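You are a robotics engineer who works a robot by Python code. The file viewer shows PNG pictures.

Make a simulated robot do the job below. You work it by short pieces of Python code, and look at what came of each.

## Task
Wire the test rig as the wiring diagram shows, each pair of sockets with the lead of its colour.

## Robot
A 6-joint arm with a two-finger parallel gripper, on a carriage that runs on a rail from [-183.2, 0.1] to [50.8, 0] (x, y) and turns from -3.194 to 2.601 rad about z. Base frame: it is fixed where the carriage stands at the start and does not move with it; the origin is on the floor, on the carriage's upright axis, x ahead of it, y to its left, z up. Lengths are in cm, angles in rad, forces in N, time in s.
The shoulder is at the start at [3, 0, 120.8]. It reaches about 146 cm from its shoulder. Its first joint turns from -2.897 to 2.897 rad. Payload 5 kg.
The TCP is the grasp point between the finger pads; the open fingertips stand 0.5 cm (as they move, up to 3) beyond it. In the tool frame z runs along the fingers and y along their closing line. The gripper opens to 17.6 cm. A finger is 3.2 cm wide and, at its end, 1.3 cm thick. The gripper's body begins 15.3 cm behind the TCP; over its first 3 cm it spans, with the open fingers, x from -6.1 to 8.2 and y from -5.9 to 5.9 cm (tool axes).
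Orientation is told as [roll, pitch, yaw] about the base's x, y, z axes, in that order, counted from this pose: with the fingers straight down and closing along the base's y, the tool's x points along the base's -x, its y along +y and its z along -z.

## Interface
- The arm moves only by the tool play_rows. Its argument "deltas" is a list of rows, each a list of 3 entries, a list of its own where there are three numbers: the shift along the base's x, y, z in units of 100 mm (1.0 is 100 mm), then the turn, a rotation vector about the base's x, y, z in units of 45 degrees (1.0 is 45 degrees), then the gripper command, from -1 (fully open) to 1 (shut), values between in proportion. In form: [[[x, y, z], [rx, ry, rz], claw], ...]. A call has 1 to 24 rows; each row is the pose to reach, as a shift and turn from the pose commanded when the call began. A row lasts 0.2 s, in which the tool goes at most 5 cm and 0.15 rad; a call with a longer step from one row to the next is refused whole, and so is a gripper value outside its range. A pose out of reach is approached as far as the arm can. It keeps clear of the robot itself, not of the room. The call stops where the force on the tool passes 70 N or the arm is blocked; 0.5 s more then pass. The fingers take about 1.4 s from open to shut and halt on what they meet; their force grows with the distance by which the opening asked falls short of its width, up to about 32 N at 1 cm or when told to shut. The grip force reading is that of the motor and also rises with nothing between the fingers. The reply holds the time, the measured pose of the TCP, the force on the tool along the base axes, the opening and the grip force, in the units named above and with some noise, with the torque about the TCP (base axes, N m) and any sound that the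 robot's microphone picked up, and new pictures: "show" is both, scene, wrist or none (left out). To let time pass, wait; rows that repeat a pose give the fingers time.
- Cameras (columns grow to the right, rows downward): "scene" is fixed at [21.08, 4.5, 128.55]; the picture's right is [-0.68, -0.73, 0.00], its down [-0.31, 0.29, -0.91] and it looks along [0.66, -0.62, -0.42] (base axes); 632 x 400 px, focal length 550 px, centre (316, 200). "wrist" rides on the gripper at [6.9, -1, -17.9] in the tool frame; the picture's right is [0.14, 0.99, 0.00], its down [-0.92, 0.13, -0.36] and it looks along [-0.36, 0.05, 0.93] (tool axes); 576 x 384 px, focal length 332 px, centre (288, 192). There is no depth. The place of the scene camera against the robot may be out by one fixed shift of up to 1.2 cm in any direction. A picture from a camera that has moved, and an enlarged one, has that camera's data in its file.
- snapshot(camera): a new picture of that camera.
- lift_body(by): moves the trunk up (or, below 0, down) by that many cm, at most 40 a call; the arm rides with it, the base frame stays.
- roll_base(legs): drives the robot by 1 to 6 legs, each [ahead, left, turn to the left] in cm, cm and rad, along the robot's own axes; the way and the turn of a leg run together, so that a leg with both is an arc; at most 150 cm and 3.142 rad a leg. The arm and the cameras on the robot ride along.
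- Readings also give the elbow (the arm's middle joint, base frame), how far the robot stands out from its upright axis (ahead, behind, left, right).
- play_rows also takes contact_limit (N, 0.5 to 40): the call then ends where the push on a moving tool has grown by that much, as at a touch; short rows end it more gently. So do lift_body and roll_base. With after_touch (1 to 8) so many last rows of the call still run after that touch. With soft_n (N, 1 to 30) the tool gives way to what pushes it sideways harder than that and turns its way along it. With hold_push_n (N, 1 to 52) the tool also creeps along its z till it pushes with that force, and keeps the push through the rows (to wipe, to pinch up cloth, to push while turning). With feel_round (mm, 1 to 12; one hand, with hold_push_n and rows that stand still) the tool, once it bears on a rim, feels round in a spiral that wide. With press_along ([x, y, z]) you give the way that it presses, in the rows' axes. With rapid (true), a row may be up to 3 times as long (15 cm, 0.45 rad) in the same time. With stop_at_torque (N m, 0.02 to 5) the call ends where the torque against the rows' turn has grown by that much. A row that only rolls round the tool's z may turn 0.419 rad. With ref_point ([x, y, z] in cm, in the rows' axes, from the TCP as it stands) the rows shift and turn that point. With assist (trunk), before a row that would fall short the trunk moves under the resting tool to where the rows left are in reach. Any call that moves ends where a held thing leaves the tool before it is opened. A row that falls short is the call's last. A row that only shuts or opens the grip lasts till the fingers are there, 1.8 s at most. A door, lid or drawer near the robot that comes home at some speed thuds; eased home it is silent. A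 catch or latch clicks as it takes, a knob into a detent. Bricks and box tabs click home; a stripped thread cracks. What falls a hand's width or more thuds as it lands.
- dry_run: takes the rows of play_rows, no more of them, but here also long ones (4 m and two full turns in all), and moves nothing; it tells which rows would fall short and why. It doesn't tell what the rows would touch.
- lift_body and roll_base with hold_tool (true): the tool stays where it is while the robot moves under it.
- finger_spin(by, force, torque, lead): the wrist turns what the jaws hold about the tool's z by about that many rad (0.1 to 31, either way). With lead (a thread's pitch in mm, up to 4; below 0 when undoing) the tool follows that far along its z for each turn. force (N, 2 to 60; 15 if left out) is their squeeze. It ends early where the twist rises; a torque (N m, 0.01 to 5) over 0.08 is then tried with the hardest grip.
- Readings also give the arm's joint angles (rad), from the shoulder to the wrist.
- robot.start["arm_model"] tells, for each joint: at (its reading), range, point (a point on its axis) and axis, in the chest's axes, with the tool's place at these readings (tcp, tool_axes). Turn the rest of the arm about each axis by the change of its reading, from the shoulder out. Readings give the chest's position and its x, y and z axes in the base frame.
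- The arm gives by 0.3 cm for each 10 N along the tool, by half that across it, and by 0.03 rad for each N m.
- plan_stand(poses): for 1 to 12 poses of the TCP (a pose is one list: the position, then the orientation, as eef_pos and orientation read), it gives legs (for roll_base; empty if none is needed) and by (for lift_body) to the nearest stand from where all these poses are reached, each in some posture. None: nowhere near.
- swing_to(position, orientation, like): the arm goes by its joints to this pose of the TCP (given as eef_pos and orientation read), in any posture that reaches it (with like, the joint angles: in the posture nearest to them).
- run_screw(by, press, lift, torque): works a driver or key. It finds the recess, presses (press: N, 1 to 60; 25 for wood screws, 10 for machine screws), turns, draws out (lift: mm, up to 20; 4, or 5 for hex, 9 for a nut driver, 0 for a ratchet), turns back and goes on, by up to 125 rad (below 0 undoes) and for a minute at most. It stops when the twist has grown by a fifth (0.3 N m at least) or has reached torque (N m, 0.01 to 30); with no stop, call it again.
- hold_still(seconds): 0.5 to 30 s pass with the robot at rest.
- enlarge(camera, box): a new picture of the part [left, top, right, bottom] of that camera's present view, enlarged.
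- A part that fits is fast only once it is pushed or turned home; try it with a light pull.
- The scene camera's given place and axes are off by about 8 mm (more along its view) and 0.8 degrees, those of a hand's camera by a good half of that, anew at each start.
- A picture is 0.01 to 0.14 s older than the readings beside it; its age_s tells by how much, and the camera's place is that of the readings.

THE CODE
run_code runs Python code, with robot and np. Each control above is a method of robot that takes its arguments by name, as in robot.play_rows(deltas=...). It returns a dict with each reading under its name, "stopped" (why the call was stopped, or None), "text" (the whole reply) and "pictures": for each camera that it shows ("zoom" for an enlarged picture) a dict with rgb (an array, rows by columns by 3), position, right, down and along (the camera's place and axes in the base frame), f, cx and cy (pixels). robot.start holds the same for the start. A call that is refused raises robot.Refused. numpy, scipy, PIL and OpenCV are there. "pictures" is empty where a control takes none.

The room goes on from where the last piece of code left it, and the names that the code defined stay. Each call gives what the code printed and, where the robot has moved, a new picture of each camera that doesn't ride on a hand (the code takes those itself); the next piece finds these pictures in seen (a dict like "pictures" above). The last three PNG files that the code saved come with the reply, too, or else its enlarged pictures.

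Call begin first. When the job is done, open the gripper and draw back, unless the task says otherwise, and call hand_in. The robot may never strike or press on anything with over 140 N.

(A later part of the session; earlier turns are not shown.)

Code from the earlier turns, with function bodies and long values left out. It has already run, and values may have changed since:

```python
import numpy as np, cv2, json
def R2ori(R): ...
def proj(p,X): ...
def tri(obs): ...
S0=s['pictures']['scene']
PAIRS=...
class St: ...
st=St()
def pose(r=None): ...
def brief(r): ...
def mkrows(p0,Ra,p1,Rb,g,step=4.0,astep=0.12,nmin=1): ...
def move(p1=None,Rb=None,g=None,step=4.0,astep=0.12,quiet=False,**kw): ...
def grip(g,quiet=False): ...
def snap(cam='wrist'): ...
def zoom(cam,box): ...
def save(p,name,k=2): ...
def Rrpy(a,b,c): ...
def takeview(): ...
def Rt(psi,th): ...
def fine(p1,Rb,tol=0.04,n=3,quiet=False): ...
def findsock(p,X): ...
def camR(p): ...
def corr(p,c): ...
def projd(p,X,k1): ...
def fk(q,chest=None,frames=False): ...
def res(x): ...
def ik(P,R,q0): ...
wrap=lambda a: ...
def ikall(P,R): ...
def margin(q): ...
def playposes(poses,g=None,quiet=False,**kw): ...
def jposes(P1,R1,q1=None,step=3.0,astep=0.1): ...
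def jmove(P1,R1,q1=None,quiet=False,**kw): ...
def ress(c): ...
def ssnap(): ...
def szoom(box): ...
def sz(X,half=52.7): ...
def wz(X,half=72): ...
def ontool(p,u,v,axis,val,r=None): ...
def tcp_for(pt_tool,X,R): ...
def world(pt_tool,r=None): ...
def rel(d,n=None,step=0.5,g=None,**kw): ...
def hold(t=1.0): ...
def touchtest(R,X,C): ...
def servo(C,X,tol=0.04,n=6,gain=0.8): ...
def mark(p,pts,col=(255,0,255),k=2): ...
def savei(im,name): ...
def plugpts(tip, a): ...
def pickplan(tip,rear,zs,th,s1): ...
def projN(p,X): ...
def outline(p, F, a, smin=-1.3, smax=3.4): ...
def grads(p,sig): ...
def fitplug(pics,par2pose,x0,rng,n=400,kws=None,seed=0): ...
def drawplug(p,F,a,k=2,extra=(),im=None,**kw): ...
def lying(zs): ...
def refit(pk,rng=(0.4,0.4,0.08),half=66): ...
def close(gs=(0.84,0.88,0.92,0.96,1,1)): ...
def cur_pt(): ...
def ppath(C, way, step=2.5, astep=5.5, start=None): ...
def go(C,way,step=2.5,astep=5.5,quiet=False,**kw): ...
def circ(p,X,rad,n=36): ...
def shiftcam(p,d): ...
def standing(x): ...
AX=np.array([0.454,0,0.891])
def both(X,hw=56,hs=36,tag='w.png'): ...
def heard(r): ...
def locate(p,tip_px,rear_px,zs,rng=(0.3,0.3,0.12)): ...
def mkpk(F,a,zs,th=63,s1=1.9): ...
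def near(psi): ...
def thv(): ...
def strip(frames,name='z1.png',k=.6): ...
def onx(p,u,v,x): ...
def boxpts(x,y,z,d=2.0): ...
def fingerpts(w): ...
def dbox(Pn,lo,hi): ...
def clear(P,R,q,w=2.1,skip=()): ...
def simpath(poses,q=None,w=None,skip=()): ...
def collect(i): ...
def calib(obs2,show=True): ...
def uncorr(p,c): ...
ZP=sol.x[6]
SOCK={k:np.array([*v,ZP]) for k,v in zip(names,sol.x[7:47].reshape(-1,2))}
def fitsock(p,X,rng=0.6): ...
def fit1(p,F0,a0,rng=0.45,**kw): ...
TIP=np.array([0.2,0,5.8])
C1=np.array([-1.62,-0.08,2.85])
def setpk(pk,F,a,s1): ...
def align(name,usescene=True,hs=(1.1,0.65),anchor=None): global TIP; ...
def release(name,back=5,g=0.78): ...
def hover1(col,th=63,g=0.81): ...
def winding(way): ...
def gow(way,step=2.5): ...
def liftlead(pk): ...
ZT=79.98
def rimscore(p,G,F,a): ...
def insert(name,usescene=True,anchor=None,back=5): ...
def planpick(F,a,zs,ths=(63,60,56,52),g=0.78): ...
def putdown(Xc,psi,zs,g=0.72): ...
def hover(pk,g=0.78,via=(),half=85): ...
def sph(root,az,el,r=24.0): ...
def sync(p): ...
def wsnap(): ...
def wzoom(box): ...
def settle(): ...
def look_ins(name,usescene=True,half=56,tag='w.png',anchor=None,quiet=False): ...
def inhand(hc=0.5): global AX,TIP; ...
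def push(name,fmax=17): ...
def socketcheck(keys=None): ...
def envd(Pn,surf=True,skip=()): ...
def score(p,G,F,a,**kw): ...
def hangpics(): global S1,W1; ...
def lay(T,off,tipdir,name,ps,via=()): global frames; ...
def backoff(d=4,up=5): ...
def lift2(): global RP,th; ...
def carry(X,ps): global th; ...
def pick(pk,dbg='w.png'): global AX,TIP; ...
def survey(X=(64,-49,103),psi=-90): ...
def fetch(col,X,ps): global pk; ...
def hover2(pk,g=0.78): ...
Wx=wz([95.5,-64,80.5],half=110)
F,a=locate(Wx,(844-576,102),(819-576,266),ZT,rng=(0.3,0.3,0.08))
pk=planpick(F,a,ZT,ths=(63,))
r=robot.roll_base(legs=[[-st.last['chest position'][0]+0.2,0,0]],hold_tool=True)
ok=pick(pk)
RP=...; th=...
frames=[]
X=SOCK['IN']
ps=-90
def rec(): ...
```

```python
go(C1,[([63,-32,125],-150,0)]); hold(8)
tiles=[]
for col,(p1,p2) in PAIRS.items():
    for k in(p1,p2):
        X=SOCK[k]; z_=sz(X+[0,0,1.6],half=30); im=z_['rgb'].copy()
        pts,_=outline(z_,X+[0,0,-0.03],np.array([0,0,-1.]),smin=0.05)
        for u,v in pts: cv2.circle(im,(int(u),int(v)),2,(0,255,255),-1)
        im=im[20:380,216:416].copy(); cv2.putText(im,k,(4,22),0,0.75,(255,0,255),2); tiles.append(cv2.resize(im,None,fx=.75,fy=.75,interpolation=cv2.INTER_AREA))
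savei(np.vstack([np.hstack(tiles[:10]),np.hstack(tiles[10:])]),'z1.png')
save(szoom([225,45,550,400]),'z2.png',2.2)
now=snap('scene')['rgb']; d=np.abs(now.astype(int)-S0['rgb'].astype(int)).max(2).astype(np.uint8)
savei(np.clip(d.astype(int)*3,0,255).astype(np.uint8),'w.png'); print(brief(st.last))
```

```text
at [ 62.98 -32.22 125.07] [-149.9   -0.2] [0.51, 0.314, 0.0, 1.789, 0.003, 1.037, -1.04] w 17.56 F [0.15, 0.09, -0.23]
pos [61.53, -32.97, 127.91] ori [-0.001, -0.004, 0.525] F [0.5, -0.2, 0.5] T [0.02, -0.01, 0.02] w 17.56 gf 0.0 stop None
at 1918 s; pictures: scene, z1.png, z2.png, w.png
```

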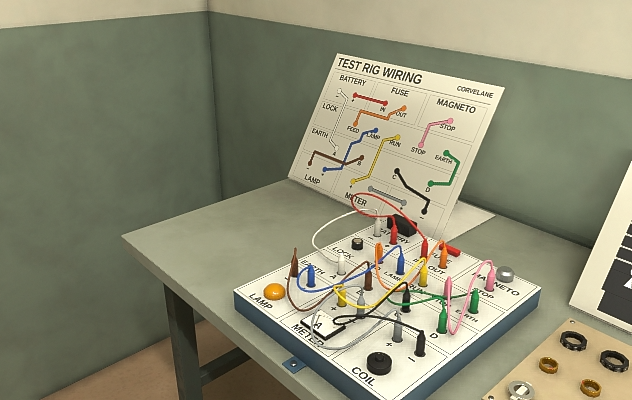

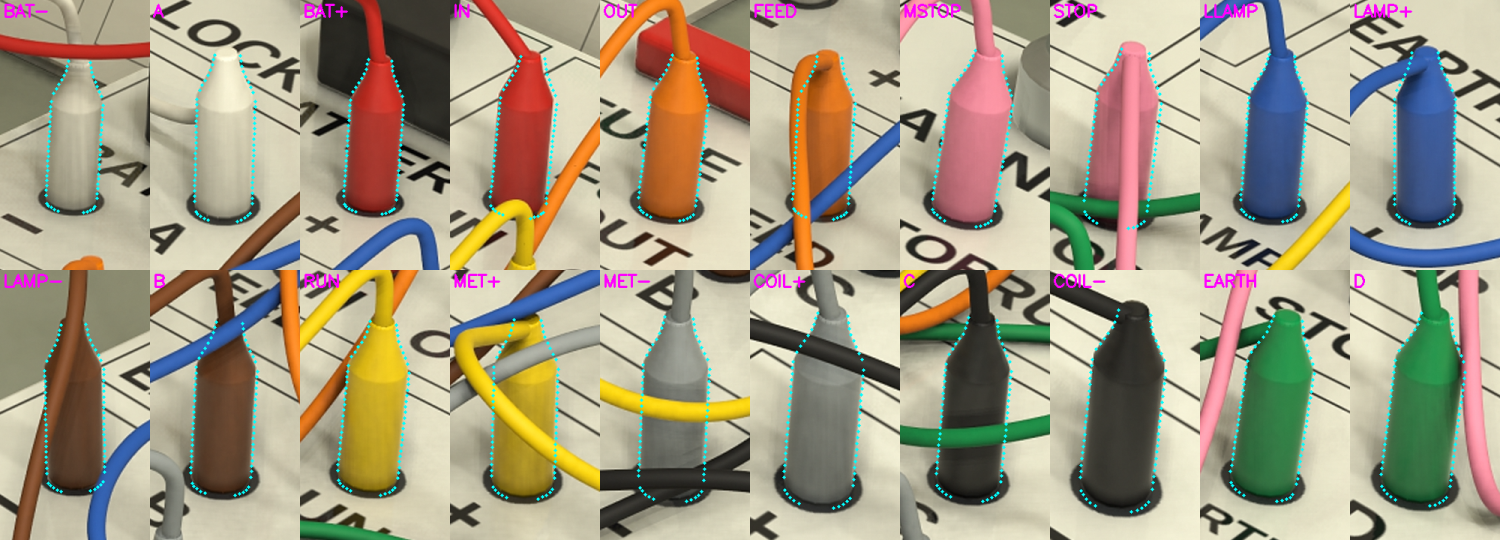

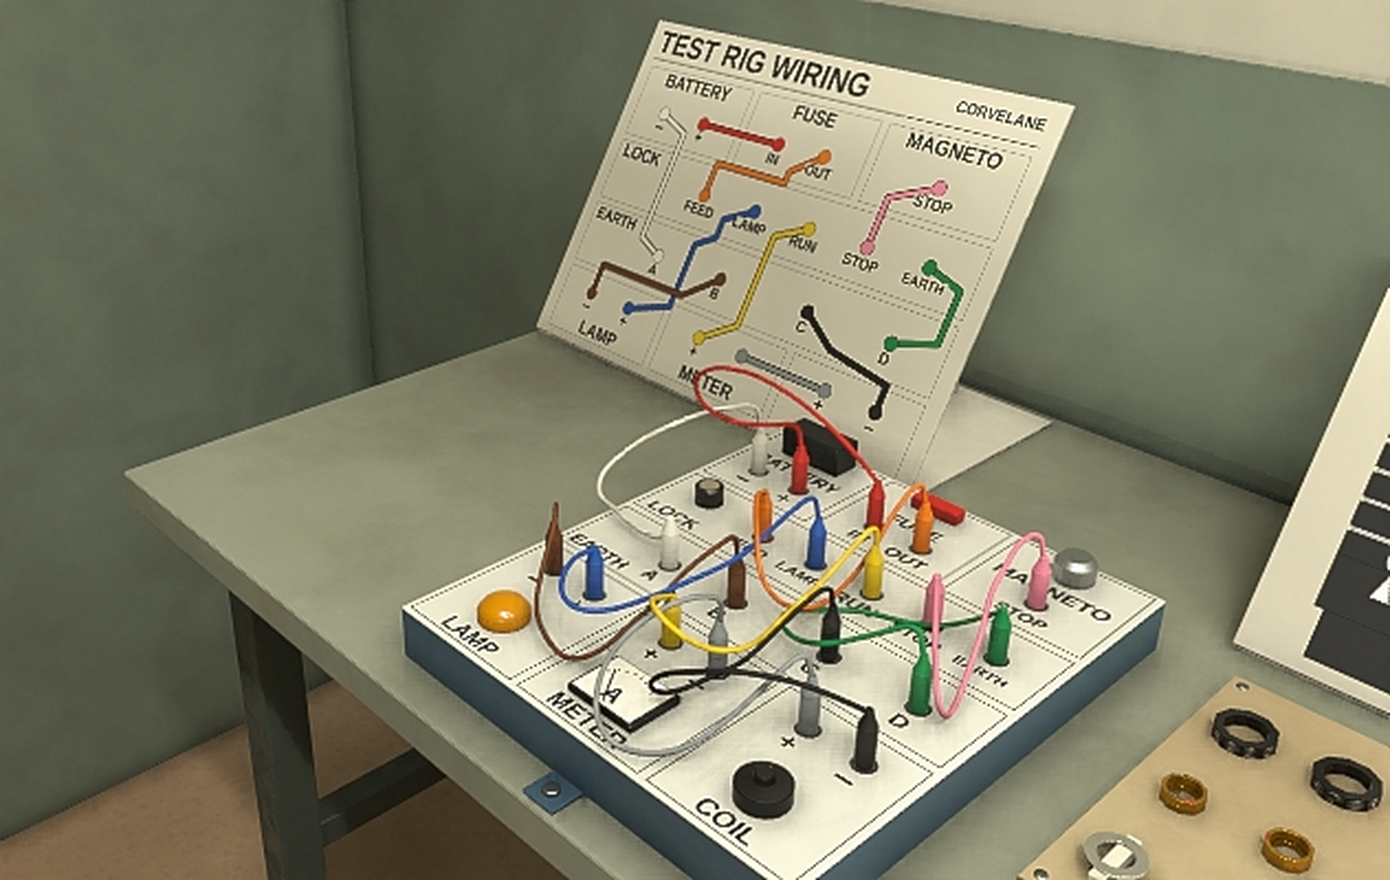

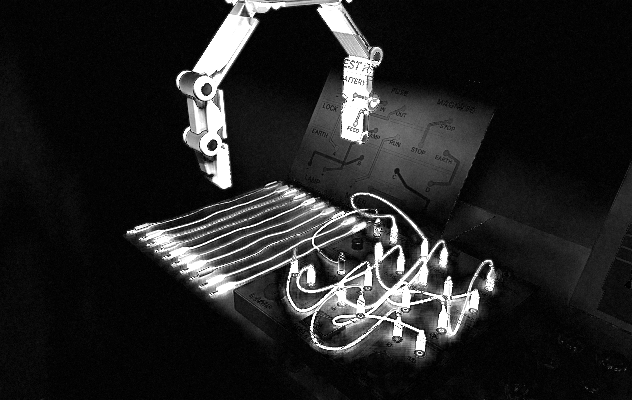

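```python
out={}
for k in SOCK:
    X=SOCK[k]; z_=sz(X+[0,0,2.6],half=30); G=grads(z_,1.6)
    best=max((score(z_,G,X+[dx*0.68,dx*0.73,dz],np.array([0,0,-1.]),smin=2.0),dz) for dz in np.arange(-0.3,0.5,0.02) for dx in np.arange(-0.1,0.11,0.02))
    out[k]=round(float(best[1]),2)
print(out)
savei(np.hstack([sz(SOCK[k]+[0,0,1.6],half=24)['rgb'][:,120:512] for k in('STOP','EARTH','MET-')]),'z1.png')
```

```text
{'MSTOP': -0.12, 'EARTH': -0.12, 'STOP': -0.06, 'RUN': 0.06, 'LLAMP': -0.12, 'OUT': -0.14, 'IN': 0.04, 'D': 0.04, 'C': -0.12, 'BAT+': 0.02, 'BAT-': -0.1, 'COIL-': -0.02, 'COIL+': 0.0, 'MET-': -0.1, 'MET+': 0.02, 'A': 0.08, 'B': -0.14, 'LAMP+': -0.14, 'LAMP-': -0.1, 'FEED': 0.0}
at 1918 s; pictures: z1.png
```

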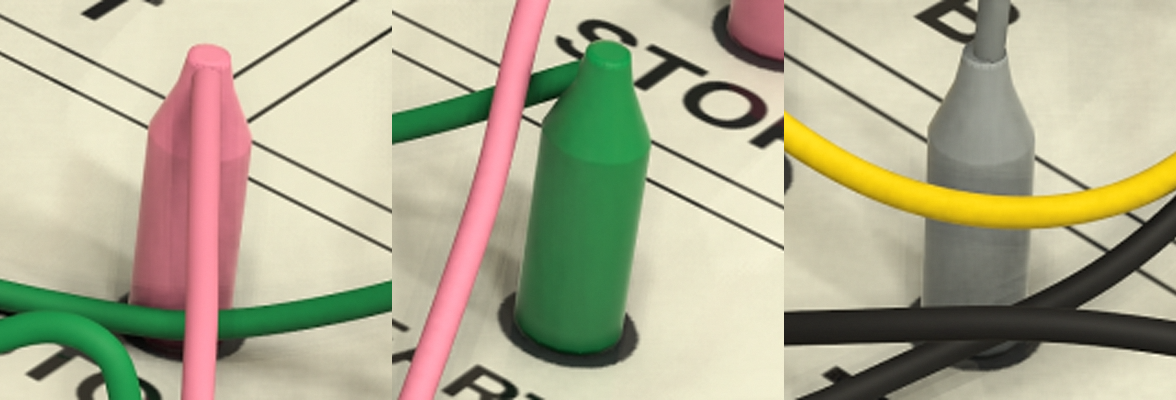

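Request:
hand_in()

```text
Handed in.
```

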